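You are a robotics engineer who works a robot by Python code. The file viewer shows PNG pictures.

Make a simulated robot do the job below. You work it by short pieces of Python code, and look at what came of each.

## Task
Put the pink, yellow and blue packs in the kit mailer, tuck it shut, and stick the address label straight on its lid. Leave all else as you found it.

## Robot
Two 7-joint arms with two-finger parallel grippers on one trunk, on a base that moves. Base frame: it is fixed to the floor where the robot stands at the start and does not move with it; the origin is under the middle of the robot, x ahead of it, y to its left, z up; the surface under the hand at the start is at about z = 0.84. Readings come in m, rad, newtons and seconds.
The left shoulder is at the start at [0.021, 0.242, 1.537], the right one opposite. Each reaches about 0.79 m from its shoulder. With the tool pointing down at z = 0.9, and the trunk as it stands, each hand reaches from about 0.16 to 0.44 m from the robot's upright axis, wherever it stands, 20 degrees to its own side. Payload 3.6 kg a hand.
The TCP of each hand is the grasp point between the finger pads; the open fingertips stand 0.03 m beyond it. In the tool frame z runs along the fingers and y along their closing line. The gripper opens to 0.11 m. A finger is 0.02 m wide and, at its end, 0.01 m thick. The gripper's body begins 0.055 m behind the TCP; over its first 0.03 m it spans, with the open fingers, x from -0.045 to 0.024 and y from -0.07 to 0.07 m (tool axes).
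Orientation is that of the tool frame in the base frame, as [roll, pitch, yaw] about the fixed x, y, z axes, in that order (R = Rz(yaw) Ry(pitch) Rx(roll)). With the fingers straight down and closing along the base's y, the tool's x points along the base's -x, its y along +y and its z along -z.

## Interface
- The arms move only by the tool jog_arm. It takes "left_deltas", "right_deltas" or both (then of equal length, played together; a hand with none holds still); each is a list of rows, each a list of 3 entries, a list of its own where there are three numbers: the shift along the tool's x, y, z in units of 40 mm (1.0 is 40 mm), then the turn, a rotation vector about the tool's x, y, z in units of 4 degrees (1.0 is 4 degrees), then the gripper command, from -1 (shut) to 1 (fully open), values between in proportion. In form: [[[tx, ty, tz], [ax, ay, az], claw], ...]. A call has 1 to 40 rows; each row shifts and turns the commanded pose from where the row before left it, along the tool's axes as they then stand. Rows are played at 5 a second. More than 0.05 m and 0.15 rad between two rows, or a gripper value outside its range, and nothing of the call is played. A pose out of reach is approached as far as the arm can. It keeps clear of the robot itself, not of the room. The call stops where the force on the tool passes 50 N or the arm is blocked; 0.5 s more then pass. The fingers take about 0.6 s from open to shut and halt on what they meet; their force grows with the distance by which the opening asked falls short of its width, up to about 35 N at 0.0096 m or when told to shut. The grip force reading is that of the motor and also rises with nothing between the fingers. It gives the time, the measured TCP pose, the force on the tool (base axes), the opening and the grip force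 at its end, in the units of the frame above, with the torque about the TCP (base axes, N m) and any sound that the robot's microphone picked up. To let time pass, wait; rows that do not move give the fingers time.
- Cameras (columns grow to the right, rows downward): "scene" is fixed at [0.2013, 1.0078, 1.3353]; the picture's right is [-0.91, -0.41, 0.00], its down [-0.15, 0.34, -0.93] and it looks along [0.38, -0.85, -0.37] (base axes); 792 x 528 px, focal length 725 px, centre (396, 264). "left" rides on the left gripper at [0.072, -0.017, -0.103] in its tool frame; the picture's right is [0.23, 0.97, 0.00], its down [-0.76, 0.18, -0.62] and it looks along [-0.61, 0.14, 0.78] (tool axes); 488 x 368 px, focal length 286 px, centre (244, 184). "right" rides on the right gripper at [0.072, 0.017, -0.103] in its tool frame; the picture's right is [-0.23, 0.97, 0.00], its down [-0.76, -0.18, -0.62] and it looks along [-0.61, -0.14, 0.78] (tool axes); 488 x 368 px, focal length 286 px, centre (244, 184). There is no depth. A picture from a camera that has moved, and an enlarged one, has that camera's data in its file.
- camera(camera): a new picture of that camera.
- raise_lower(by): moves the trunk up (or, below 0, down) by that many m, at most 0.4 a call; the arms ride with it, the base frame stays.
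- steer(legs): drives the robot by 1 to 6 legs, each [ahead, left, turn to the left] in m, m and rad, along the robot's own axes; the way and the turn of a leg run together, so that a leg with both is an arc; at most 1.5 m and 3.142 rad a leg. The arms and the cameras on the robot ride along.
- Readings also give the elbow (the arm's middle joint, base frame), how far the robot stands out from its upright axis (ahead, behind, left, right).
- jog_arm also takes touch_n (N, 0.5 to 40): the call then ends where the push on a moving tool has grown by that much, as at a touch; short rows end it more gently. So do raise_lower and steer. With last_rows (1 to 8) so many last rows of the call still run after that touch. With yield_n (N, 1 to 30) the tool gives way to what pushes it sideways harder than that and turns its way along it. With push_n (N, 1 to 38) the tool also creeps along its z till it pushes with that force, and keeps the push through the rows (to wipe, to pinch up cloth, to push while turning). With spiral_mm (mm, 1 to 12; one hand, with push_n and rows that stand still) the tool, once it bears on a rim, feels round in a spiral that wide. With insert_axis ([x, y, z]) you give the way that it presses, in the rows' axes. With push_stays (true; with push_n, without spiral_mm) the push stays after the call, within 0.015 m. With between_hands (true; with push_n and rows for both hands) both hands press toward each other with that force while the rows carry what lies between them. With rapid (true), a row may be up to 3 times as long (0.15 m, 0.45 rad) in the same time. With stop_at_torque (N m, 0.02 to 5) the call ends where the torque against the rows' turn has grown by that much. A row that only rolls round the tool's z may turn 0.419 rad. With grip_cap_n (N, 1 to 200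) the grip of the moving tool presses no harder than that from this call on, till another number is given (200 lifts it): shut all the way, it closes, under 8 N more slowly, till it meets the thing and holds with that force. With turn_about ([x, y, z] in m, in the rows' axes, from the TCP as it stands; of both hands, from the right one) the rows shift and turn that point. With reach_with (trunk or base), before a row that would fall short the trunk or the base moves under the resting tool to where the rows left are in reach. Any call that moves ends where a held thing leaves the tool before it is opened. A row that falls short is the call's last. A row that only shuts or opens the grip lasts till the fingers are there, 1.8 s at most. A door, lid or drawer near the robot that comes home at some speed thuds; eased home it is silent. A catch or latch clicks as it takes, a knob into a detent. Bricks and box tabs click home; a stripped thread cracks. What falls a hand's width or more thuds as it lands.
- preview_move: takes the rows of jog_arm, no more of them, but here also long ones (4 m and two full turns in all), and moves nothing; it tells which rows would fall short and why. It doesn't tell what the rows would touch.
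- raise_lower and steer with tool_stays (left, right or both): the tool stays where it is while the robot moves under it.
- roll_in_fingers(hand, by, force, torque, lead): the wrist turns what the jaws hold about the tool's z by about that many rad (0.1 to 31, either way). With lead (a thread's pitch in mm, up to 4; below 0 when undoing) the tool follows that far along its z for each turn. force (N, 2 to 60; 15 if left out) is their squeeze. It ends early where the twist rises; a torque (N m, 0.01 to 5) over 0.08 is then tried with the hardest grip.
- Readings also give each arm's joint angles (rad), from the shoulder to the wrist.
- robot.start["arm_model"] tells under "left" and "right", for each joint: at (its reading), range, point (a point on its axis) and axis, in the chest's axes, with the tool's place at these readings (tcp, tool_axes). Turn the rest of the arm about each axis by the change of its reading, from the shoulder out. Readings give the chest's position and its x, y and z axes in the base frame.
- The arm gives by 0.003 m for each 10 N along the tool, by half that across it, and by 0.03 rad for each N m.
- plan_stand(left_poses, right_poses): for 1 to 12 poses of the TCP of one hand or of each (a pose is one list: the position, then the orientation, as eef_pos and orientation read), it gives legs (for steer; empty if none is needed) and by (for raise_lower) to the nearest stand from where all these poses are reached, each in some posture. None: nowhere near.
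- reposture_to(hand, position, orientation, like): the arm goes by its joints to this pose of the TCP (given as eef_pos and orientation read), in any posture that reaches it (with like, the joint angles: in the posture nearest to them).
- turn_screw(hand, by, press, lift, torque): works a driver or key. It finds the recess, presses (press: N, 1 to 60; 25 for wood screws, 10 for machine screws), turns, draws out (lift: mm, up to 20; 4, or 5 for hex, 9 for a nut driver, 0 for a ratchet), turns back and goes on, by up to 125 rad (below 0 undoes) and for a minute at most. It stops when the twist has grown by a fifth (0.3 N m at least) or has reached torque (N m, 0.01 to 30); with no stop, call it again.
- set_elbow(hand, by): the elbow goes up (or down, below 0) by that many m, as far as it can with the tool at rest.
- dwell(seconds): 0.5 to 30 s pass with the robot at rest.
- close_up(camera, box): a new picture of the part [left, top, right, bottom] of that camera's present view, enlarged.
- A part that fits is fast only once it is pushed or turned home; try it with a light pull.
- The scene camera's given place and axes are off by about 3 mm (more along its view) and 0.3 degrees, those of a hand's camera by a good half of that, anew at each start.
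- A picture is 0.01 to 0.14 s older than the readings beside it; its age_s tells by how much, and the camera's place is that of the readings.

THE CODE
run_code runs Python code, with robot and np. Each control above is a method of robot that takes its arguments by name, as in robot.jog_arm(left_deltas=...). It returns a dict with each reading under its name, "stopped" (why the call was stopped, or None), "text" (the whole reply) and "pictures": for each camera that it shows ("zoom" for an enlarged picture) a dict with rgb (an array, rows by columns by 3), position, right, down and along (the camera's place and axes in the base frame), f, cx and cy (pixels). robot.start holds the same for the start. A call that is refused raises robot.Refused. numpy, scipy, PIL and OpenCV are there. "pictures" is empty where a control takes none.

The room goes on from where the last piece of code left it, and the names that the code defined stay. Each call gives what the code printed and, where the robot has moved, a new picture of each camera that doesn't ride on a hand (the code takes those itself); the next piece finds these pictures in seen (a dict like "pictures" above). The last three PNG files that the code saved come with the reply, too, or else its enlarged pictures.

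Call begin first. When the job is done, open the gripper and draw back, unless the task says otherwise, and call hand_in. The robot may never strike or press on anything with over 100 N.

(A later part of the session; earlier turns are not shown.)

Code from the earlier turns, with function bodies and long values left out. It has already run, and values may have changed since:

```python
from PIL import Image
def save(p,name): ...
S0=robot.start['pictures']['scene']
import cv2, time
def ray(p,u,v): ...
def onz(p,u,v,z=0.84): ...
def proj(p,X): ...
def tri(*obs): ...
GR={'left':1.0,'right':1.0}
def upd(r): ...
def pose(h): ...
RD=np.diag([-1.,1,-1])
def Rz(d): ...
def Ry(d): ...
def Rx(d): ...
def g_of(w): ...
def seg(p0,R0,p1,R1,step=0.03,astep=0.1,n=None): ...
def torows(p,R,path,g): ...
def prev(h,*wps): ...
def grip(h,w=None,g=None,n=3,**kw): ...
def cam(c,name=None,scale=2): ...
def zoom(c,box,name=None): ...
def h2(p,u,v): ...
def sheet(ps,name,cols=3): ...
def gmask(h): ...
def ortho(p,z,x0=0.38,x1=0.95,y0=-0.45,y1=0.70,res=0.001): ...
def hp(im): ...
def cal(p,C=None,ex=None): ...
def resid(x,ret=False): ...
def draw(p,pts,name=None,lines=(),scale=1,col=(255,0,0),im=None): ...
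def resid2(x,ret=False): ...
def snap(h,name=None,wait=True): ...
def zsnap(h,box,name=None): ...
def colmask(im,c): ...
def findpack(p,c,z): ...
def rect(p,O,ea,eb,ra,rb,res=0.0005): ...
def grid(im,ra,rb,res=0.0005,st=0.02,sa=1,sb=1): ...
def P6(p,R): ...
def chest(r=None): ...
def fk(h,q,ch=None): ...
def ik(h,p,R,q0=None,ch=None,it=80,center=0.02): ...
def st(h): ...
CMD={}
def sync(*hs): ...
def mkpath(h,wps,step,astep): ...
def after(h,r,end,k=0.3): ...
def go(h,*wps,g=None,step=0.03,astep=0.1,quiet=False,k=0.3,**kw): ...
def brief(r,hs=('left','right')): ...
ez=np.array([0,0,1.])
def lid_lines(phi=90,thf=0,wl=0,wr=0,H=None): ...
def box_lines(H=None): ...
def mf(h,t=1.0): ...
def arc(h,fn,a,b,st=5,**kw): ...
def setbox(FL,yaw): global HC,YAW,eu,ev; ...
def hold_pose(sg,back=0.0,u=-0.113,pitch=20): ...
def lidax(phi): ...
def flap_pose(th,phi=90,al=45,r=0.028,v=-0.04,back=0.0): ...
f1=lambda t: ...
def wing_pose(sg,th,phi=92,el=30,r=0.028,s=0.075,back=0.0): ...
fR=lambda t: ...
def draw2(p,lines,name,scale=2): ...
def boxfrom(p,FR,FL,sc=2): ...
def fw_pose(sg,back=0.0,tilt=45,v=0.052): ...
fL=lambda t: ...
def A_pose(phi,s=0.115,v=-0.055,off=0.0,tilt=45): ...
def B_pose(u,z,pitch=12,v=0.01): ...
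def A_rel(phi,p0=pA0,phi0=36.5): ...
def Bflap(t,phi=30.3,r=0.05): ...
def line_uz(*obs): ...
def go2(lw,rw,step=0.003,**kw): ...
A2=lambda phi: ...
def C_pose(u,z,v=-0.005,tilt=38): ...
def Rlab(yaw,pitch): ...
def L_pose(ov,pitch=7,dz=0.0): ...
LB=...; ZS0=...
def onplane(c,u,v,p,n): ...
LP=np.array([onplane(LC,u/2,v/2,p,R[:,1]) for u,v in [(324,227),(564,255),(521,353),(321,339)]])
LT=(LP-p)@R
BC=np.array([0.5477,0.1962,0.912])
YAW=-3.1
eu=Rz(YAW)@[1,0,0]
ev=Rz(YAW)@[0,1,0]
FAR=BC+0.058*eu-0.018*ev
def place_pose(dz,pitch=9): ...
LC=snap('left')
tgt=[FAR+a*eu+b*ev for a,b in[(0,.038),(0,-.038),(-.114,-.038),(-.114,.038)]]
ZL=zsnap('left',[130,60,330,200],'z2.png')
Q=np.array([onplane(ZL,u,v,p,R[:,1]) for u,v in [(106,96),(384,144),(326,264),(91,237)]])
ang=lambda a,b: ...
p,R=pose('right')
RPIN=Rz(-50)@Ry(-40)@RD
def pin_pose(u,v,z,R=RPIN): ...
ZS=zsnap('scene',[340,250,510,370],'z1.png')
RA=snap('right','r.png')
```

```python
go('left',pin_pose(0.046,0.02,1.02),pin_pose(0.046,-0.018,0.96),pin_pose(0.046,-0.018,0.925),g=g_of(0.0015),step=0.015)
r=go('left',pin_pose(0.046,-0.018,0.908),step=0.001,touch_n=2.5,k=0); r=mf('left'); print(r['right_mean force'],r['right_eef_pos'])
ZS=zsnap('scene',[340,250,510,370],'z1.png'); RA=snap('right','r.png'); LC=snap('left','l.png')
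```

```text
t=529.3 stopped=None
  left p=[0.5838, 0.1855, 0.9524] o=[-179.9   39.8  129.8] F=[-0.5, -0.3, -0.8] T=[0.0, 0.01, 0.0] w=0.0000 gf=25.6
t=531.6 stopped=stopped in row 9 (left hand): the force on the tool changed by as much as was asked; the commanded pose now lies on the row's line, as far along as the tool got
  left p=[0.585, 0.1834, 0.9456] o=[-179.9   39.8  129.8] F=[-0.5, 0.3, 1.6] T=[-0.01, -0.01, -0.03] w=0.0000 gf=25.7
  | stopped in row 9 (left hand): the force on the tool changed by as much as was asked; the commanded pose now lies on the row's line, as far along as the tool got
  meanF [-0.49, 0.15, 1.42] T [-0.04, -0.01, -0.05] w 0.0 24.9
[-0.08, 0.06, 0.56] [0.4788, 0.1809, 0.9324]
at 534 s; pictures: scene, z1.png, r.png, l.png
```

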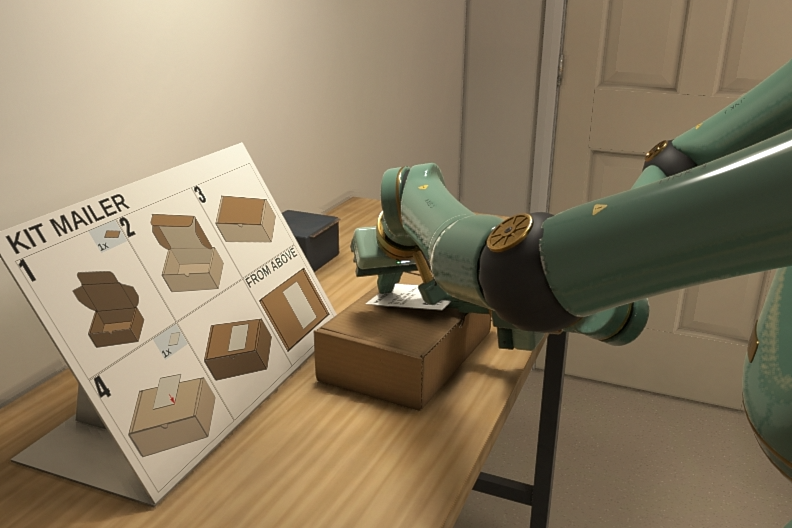

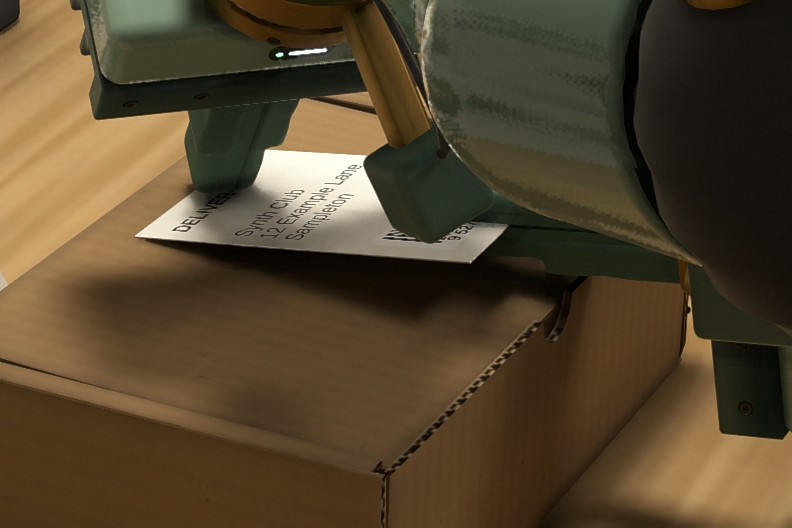

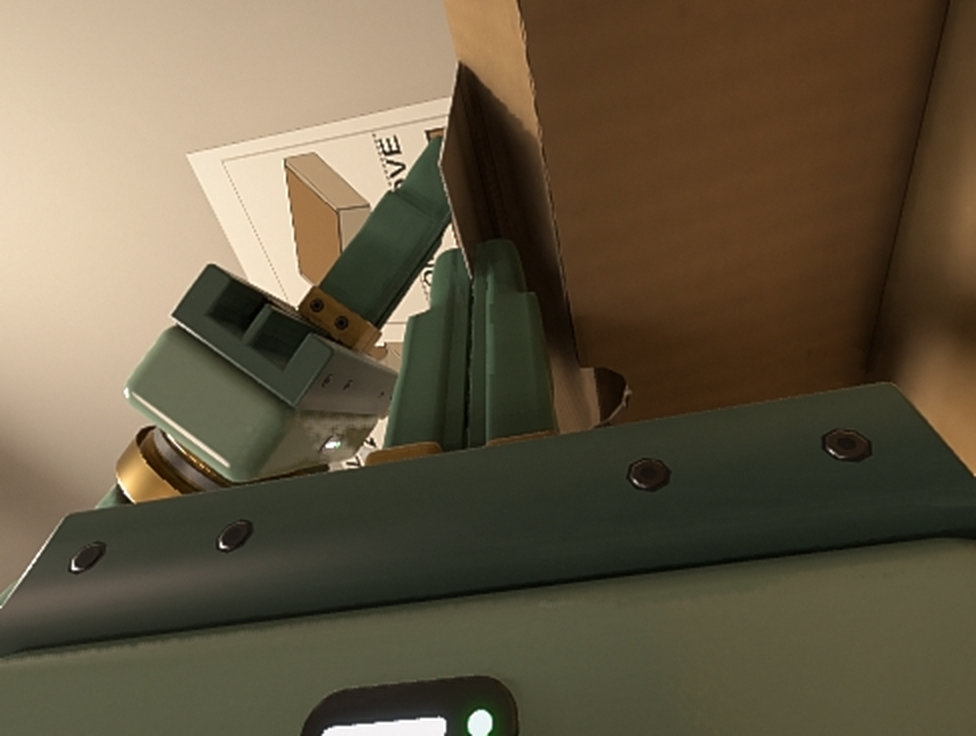

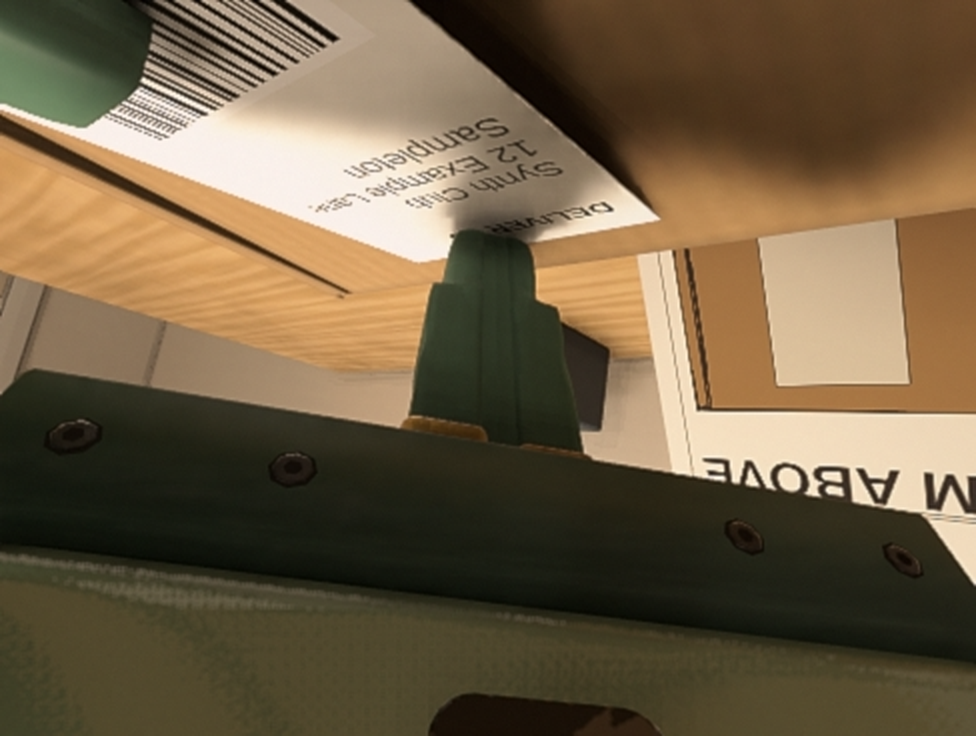

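```python
p,R=CMD['right']
go('right',(p-0.003*R[:,1],R),step=0.0015,g=g_of(0.006),k=0); r=mf('right'); print(r['left_mean force'])
RA=snap('right','r0.png')
p,R=CMD['right']
r=go('right',(p-0.010*R[:,2],R),step=0.001,k=0); print(r['left_force'])
LC=snap('left','l0.png')
```

```text
t=534.6 stopped=None
  right p=[0.4798, 0.1811, 0.9355] o=[-98.7  -0.1 -93.7] F=[-0.9, -0.9, -0.2] T=[0.02, -0.01, 0.04] w=0.0060 gf=0.2
  meanF [-0.13, -0.08, 0.02] T [-0.01, 0.01, 0.0] w 0.006 0.4
[0.22, 0.48, 1.42]
t=538.6 stopped=None
  right p=[0.4706, 0.1818, 0.9369] o=[-98.7  -0.1 -93.7] F=[-0.6, 0.2, 0.3] T=[0.0, 0.02, 0.03] w=0.0060 gf=0.0
[0.6, 0.4, 2.0]
at 539 s; pictures: scene, r0.png, l0.png
```

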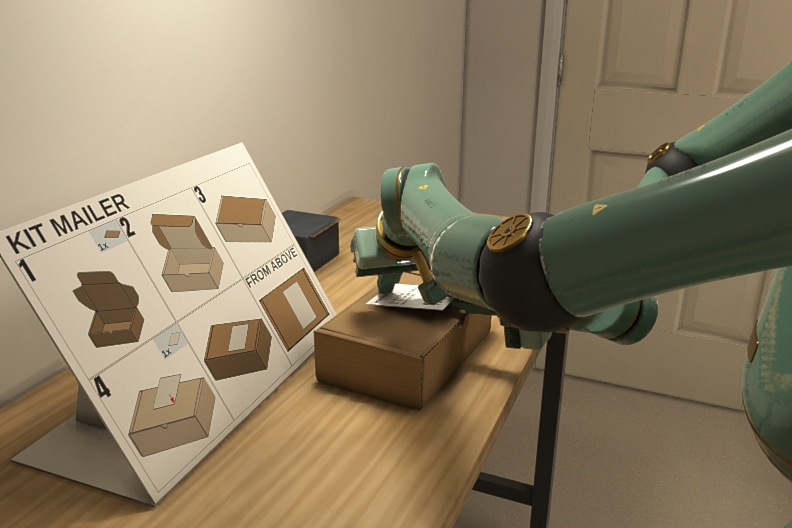

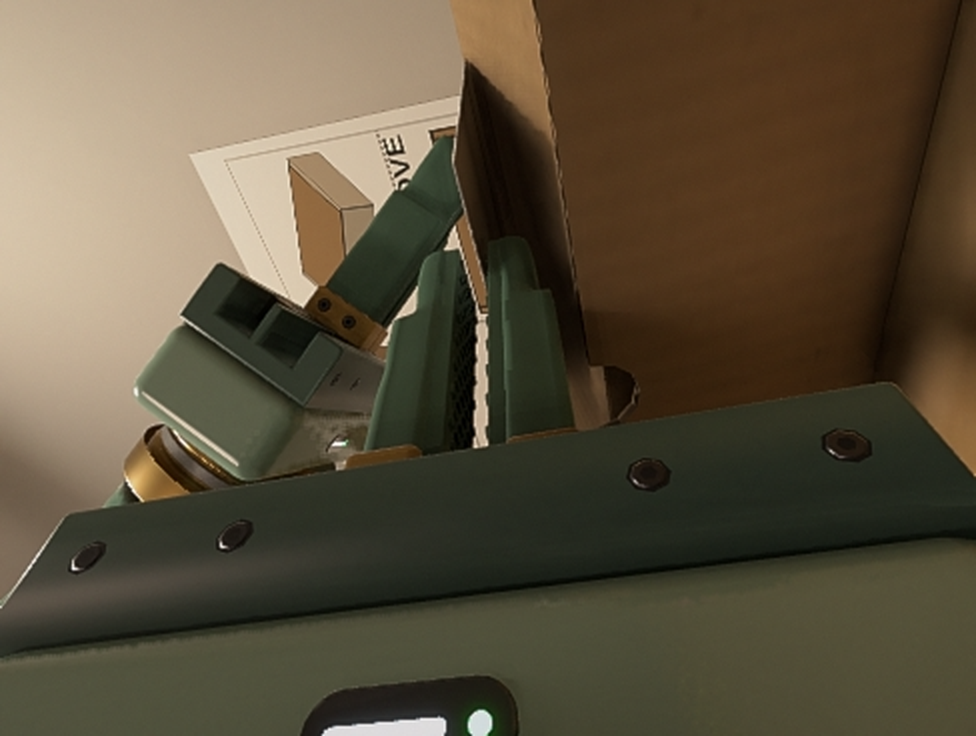

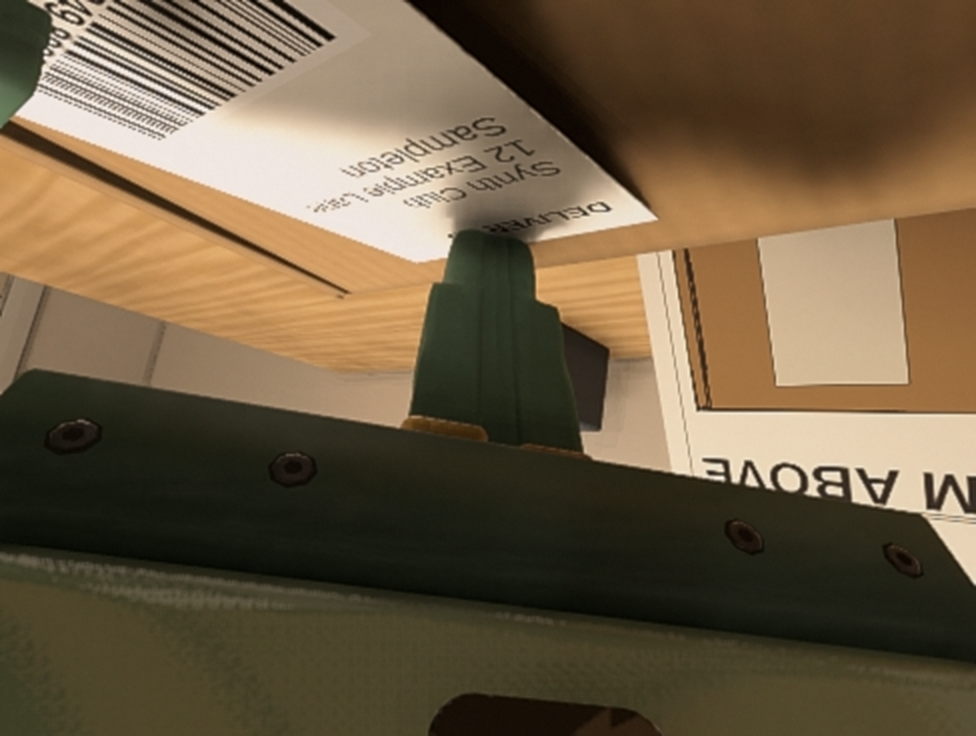

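```python
p,R=CMD['right']
r=go('right',(p-0.014*R[:,2],R),step=0.001,k=0)
go('right',(p-0.04*R[:,2],R),step=0.005,k=0); mf('left')
LC=snap('left','l0.png'); RA=snap('right','r0.png'); ZS=zsnap('scene',[340,250,510,370],'z1.png')
```

```text
t=542.4 stopped=None
  right p=[0.4557, 0.1827, 0.9397] o=[-98.7  -0.1 -93.7] F=[0.8, -0.3, -0.9] T=[-0.03, 0.03, 0.0] w=0.0060 gf=0.1
t=544.1 stopped=None
  right p=[0.4303, 0.1844, 0.9424] o=[-98.7  -0.1 -93.7] F=[-0.2, 0.3, 0.2] T=[-0.02, 0.03, 0.0] w=0.0060 gf=0.0
  meanF [-0.03, -0.06, 0.11] T [-0.03, -0.01, -0.02] w 0.0 25.3
at 546 s; pictures: scene, l0.png, r0.png, z1.png
```

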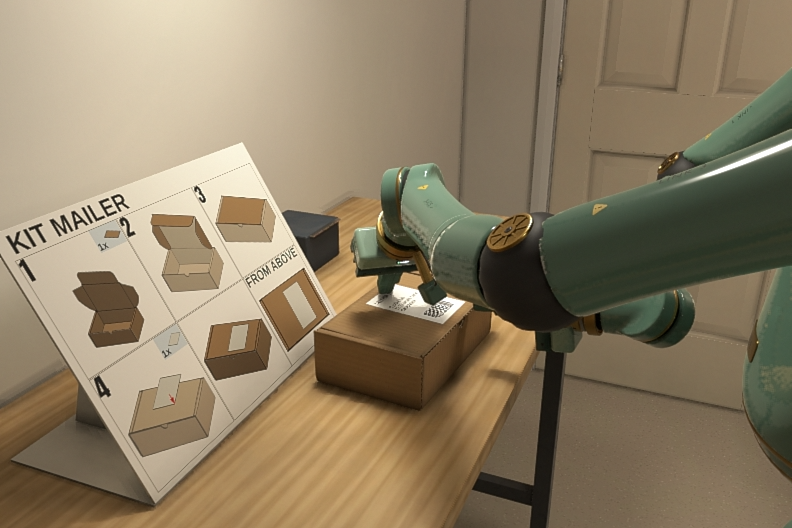

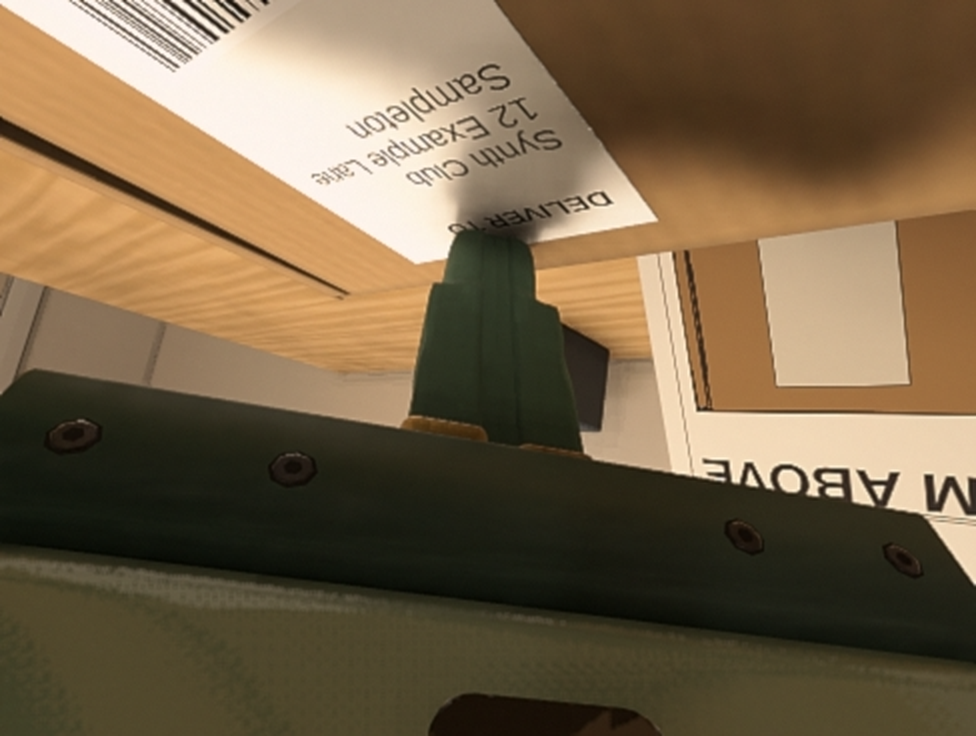

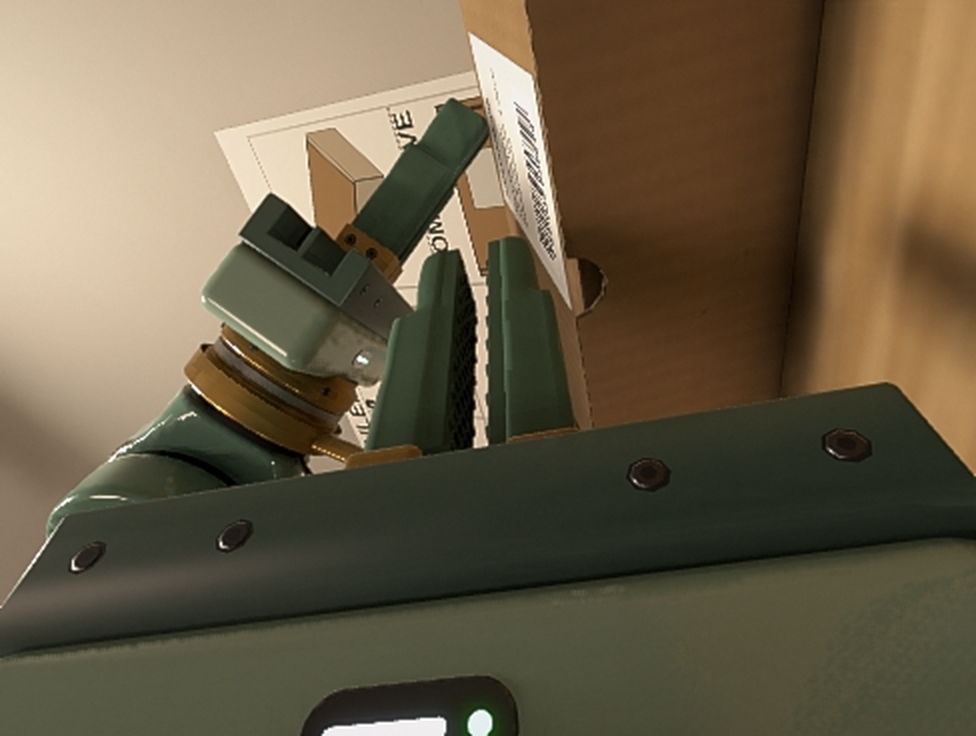

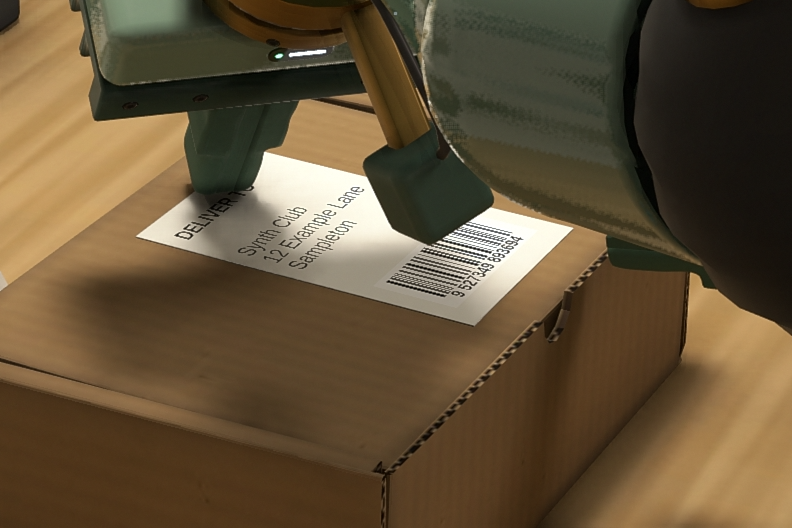

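```python
p,R=CMD['right']
go('right',([0.42,0.12,0.96],R),([0.43,-0.02,1.02],R),([0.44,-0.10,1.08],Rlab(0,35)),step=0.02)
def press(u,v,F=7):
    go('left',pin_pose(u,v,0.922),step=0.008,quiet=True)
    r=upd(robot.jog_arm(left_deltas=torows(*CMD['left'],seg(*CMD['left'],*pin_pose(u,v,0.902),0.001),GR['left']),touch_n=F)); sync('left')
    r2=upd(robot.dwell(seconds=1.0)); p,R=pose('left'); K=p+0.01*R[:,0]+0.03*R[:,2]
    print('press',u,v,'stop' if r['stopped'] else 'NOSTOP','z',K[2].round(4),'F',r2['left_mean force'],[l for l in (r['text']+'\n'+r2['text']).split('\n') if 'sound' in l or 'reach' in l])
    go('left',pin_pose(u,v,0.922),step=0.004,quiet=True)
go('left',pin_pose(0.046,-0.018,0.924),step=0.004,quiet=True)
press(0.0,-0.018)
ZS=zsnap('scene',[340,250,510,370],'z1.png')
```

```text
t=550.0 stopped=None
  right p=[0.4395, -0.1, 1.0799] o=[-125.    -0.1  -89.9] F=[1.2, -0.4, -0.3] T=[-0.01, -0.01, -0.04] w=0.0060 gf=0.2
press 0.0 -0.018 stop z 0.9125 F [0.3, 0.57, 1.91] []
at 558 s; pictures: scene, z1.png
```

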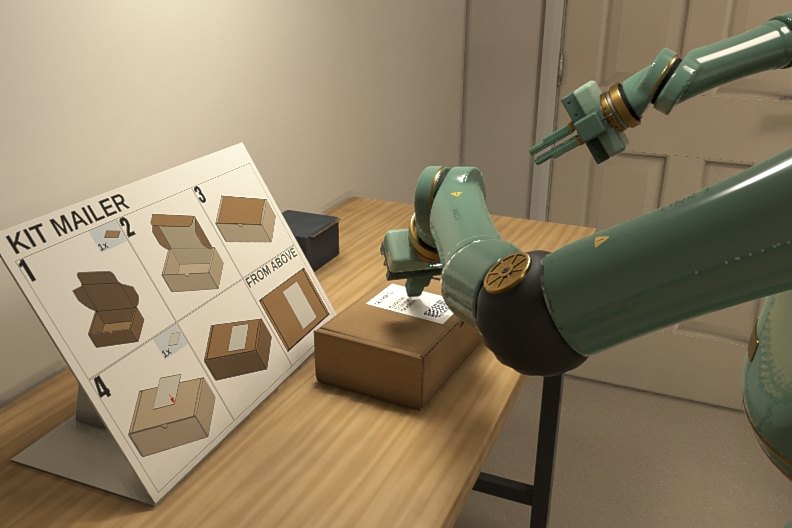

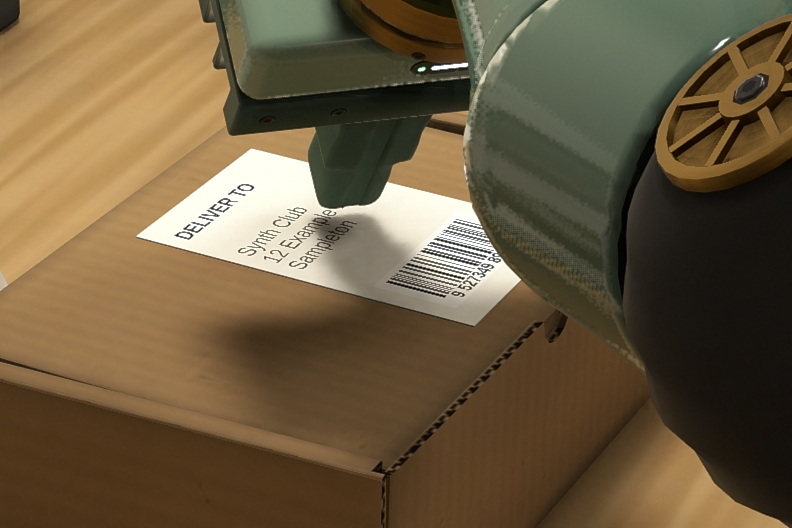

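```python
def press(u,v):
    go('left',pin_pose(u,v,0.920),step=0.008,quiet=True)
    r=upd(robot.jog_arm(left_deltas=torows(*CMD['left'],seg(*CMD['left'],*pin_pose(u,v,0.902),0.001),GR['left']),touch_n=4)); sync('left')
    for i in range(4):
        p,R=CMD['left']; go('left',(p-0.001*ez,R),k=0,quiet=True)
        r2=upd(robot.dwell(seconds=0.6))
        if r2['left_mean force'][2]>6: break
    r2=upd(robot.dwell(seconds=0.8)); p,R=pose('left'); K=p+0.01*R[:,0]+0.03*R[:,2]
    print('press',u,v,'stop' if r['stopped'] else 'NOSTOP',i,'z',K[2].round(4),'F',r2['left_mean force'],[l for l in (r['text']+'\n'+r2['text']).split('\n') if 'sound' in l or 'reach' in l])
    p,R=CMD['left']; go('left',(p+0.012*ez,R),step=0.004,quiet=True)
for u,v in [(0,-0.018),(0.043,-0.018),(0.043,0.007),(0.043,-0.043),(0,-0.043),(0,0.007),(-0.042,0.007),(-0.042,-0.018),(-0.042,-0.043)]:
    press(u,v)
ZS=zsnap('scene',[340,250,510,370],'z1.png')
```

```text
press 0 -0.018 stop 2 z 0.9111 F [-0.67, 1.02, 7.06] []
press 0.043 -0.018 stop 2 z 0.9128 F [2.2, -0.55, 6.72] []
press 0.043 0.007 stop 2 z 0.9131 F [-1.6, 1.87, 6.03] []
press 0.043 -0.043 stop 2 z 0.9133 F [0.14, -0.06, 6.78] []
press 0 -0.043 stop 3 z 0.911 F [-0.38, 1.56, 9.1] []
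press 0 0.007 stop 3 z 0.911 F [-0.88, 0.8, 6.81] []
press -0.042 0.007 stop 2 z 0.9094 F [0.8, -1.28, 7.05] []
press -0.042 -0.018 stop 2 z 0.9108 F [0.53, -0.43, 6.55] []
press -0.042 -0.043 stop 2 z 0.9108 F [-0.5, 1.42, 6.72] []
at 642 s; pictures: scene, z1.png
```

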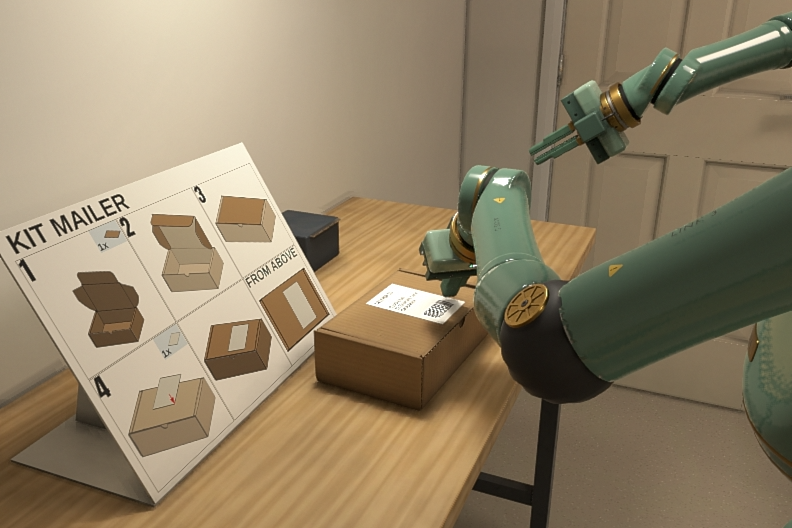

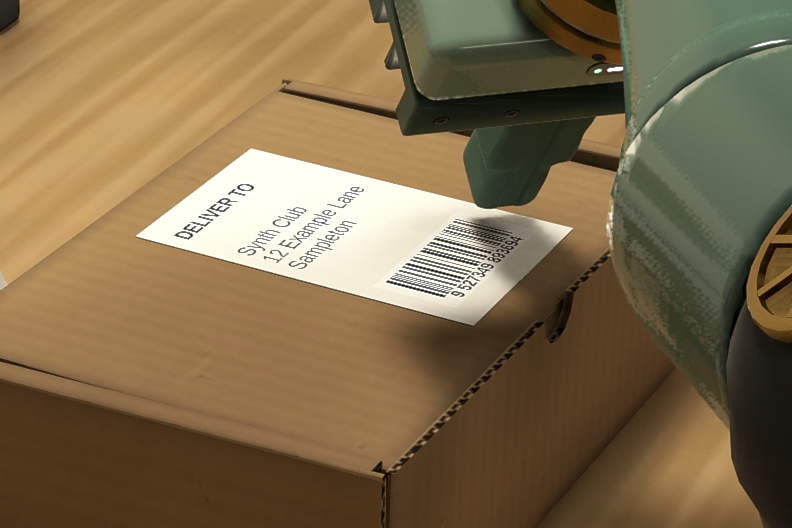

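```python
go('left',pin_pose(0,-0.018,0.922),step=0.008,quiet=True)
Za=zsnap('scene',[340,250,510,370])
r=go('left',pin_pose(0,-0.018,0.904),step=0.001,touch_n=3,quiet=True); mf('left')
p,R=CMD['left']; go('left',(p-0.006*eu-0.0003*ez,R),step=0.001,k=0); mf('left')
p,R=CMD['left']; go('left',(p+0.012*ez,R),step=0.003,quiet=True)
Zb=zsnap('scene',[340,250,510,370],'z1.png')
def shift(a,b,box):
    x0,y0,x1,y1=box; g=lambda z:cv2.cvtColor(np.asarray(z['rgb']).astype(np.uint8),cv2.COLOR_RGB2GRAY).astype(np.float32)
    C=cv2.matchTemplate(g(b)[y0-25:y1+25,x0-25:x1+25],g(a)[y0:y1,x0:x1],cv2.TM_CCOEFF_NORMED); i,j=np.unravel_index(C.argmax(),C.shape); return j-25,i-25,round(float(C.max()),2)
print('label',shift(Za,Zb,(125,200,230,260)),'box corner',shift(Za,Zb,(350,440,420,495)))
```

```text
t=646.2 stopped=stopped in row 12 (left hand): the force on the tool changed by as much as was asked; the commanded pose now lies on the row's line, as far along as the tool got
  left p=[0.5383, 0.1883, 0.9415] o=[-180.   40.  130.] F=[-1.1, 0.1, 2.4] T=[-0.03, -0.02, 0.01] w=0.0000 gf=25.1
  | stopped in row 12 (left hand): the force on the tool changed by as much as was asked; the commanded pose now lies on the row's line, as far along as the tool got
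  meanF [0.19, 0.21, 1.77] T [-0.05, 0.02, 0.02] w 0.0 24.7
t=648.9 stopped=None
  left p=[0.5328, 0.1879, 0.9419] o=[-180.    40.   130.1] F=[0.6, 0.0, 1.7] T=[-0.05, -0.03, -0.02] w=0.0000 gf=25.1
  meanF [0.34, -0.4, 1.95] T [0.0, 0.0, 0.02] w 0.0 25.1
label (np.int64(0), np.int64(0), 0.99) box corner (np.int64(0), np.int64(0), 0.98)
at 651 s; pictures: scene, z1.png
```

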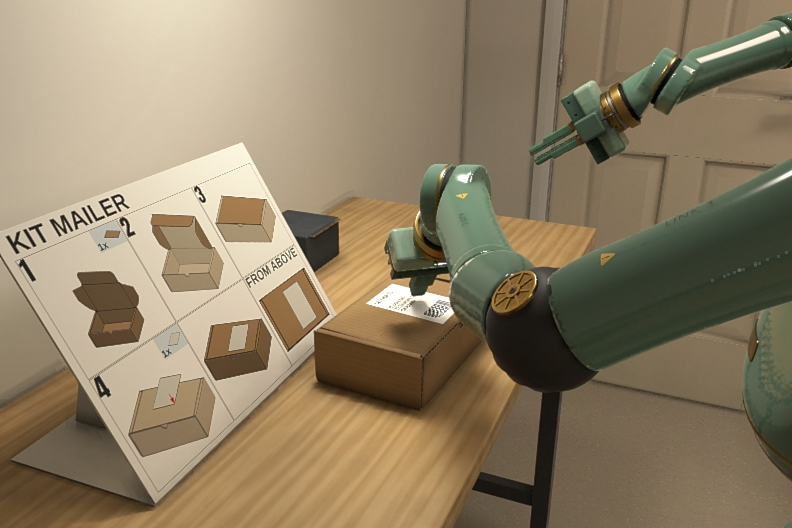

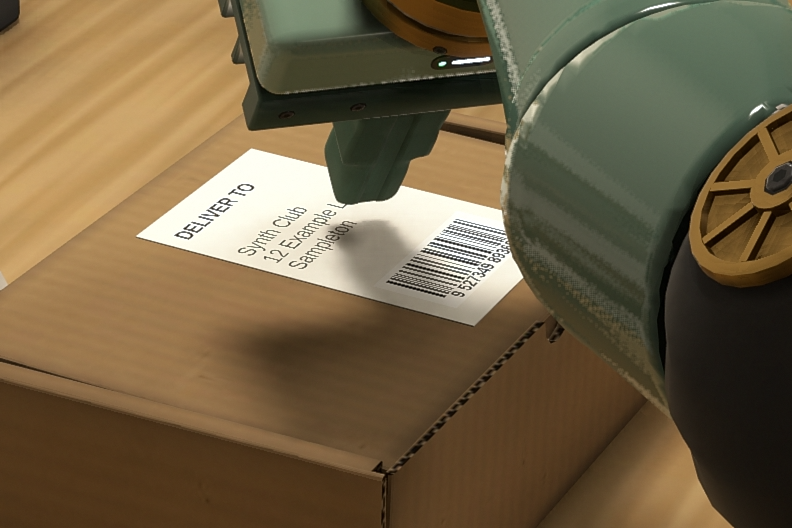

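```python
go('left',pin_pose(-0.02,0.0,1.0),step=0.015,quiet=True)
go('left',([0.46,0.22,1.08],RD),g=1)
LF=snap('left','l.png')
im=rect(LF,[BC[0],BC[1],0.9115],-ev,-eu,(-0.15,0.15),(-0.11,0.11),res=0.0004); Image.fromarray(im).save('top.png')
g=cv2.cvtColor(im,cv2.COLOR_RGB2HSV); m=((g[...,1]<70)&(g[...,2]>170)).astype(np.uint8); m[:110]=0
m=cv2.morphologyEx(m,cv2.MORPH_CLOSE,np.ones((15,15),np.uint8)); c=max(cv2.findContours(m,0,1)[0],key=cv2.contourArea); print(cv2.minAreaRect(c))
go('left',([0.36,0.45,1.12],Ry(-10)@RD),quiet=True)
go('right',([0.38,-0.15,1.12],Rlab(0,45)),g=1)
r=upd(robot.raise_lower(by=0.2)); sync()
r=upd(robot.dwell(seconds=10)); brief(r)
SF=snap('scene',wait=False); ZF=zsnap('scene',[290,240,510,420],'z1.png')
for n,b in dict(board=(30,190,240,420),disp=(305,240,338,268)).items(): print(n,shift(S0,SF,b) if n=='board' else '')
```

```text
t=655.6 stopped=None
  left p=[0.4603, 0.2203, 1.0816] o=[-179.6    0.2 -179.6] F=[0.2, 0.9, -0.2] T=[0.0, 0.0, 0.0] w=0.1101 gf=0.0
((421.0, 277.0), (292.0, 192.0), 90.0)
t=659.4 stopped=None
  right p=[0.3783, -0.1485, 1.1189] o=[-135.1   -0.2  -90. ] F=[0.7, -0.2, -0.6] T=[0.0, 0.02, -0.04] w=0.1097 gf=0.0
t=672.4 stopped=None
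  left p=[0.3622, 0.4504, 1.3194] o=[-179.7    9.8 -179.9] F=[0.6, 0.2, 0.4] T=[0.02, -0.01, -0.02] w=0.1101 gf=0.1
  right p=[0.3806, -0.1508, 1.3198] o=[-135.2   -0.4  -90. ] F=[-1.2, -0.5, 0.1] T=[0.0, 0.03, 0.0] w=0.1097 gf=0.0
  | left_mean force: [-0.04, 0.04, 0.01]
  | right_mean force: [0.07, 0.03, -0.01]
board (np.int64(0), np.int64(0), 1.0)
disp
at 672 s; pictures: scene, l.png, top.png, z1.png
```

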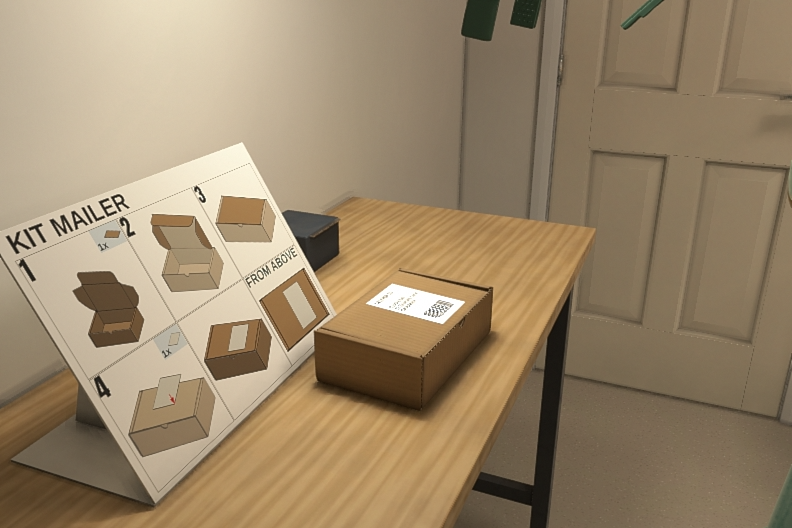

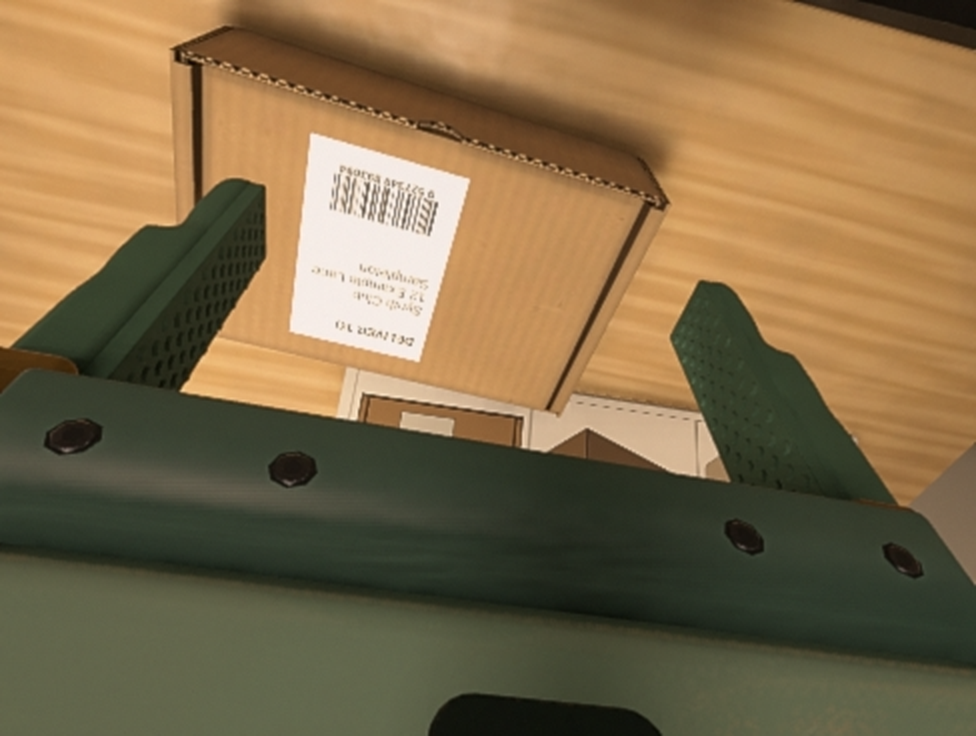

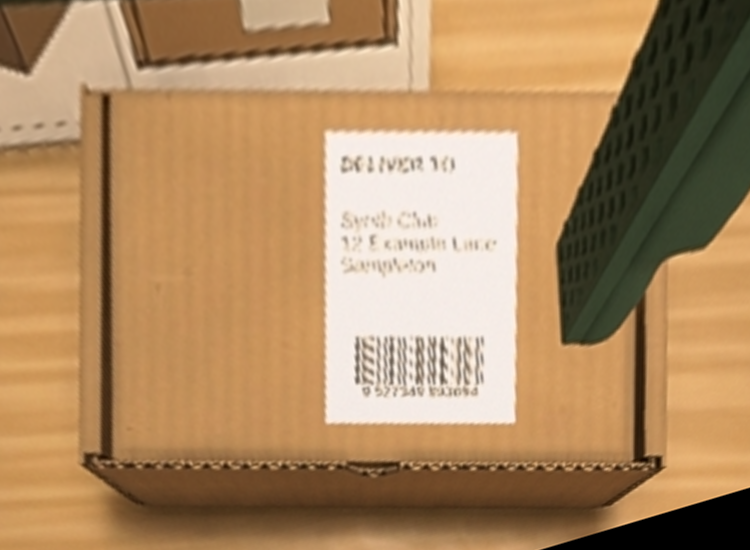

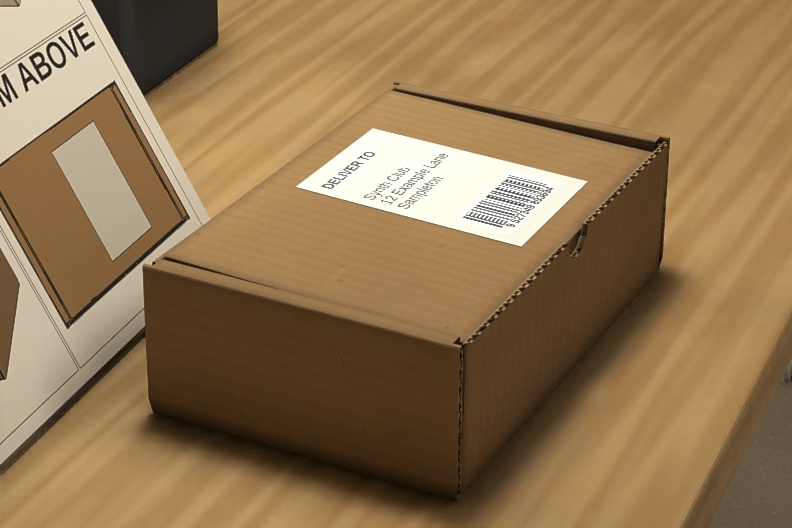

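Request:
hand_in()

```text
Handed in.
```

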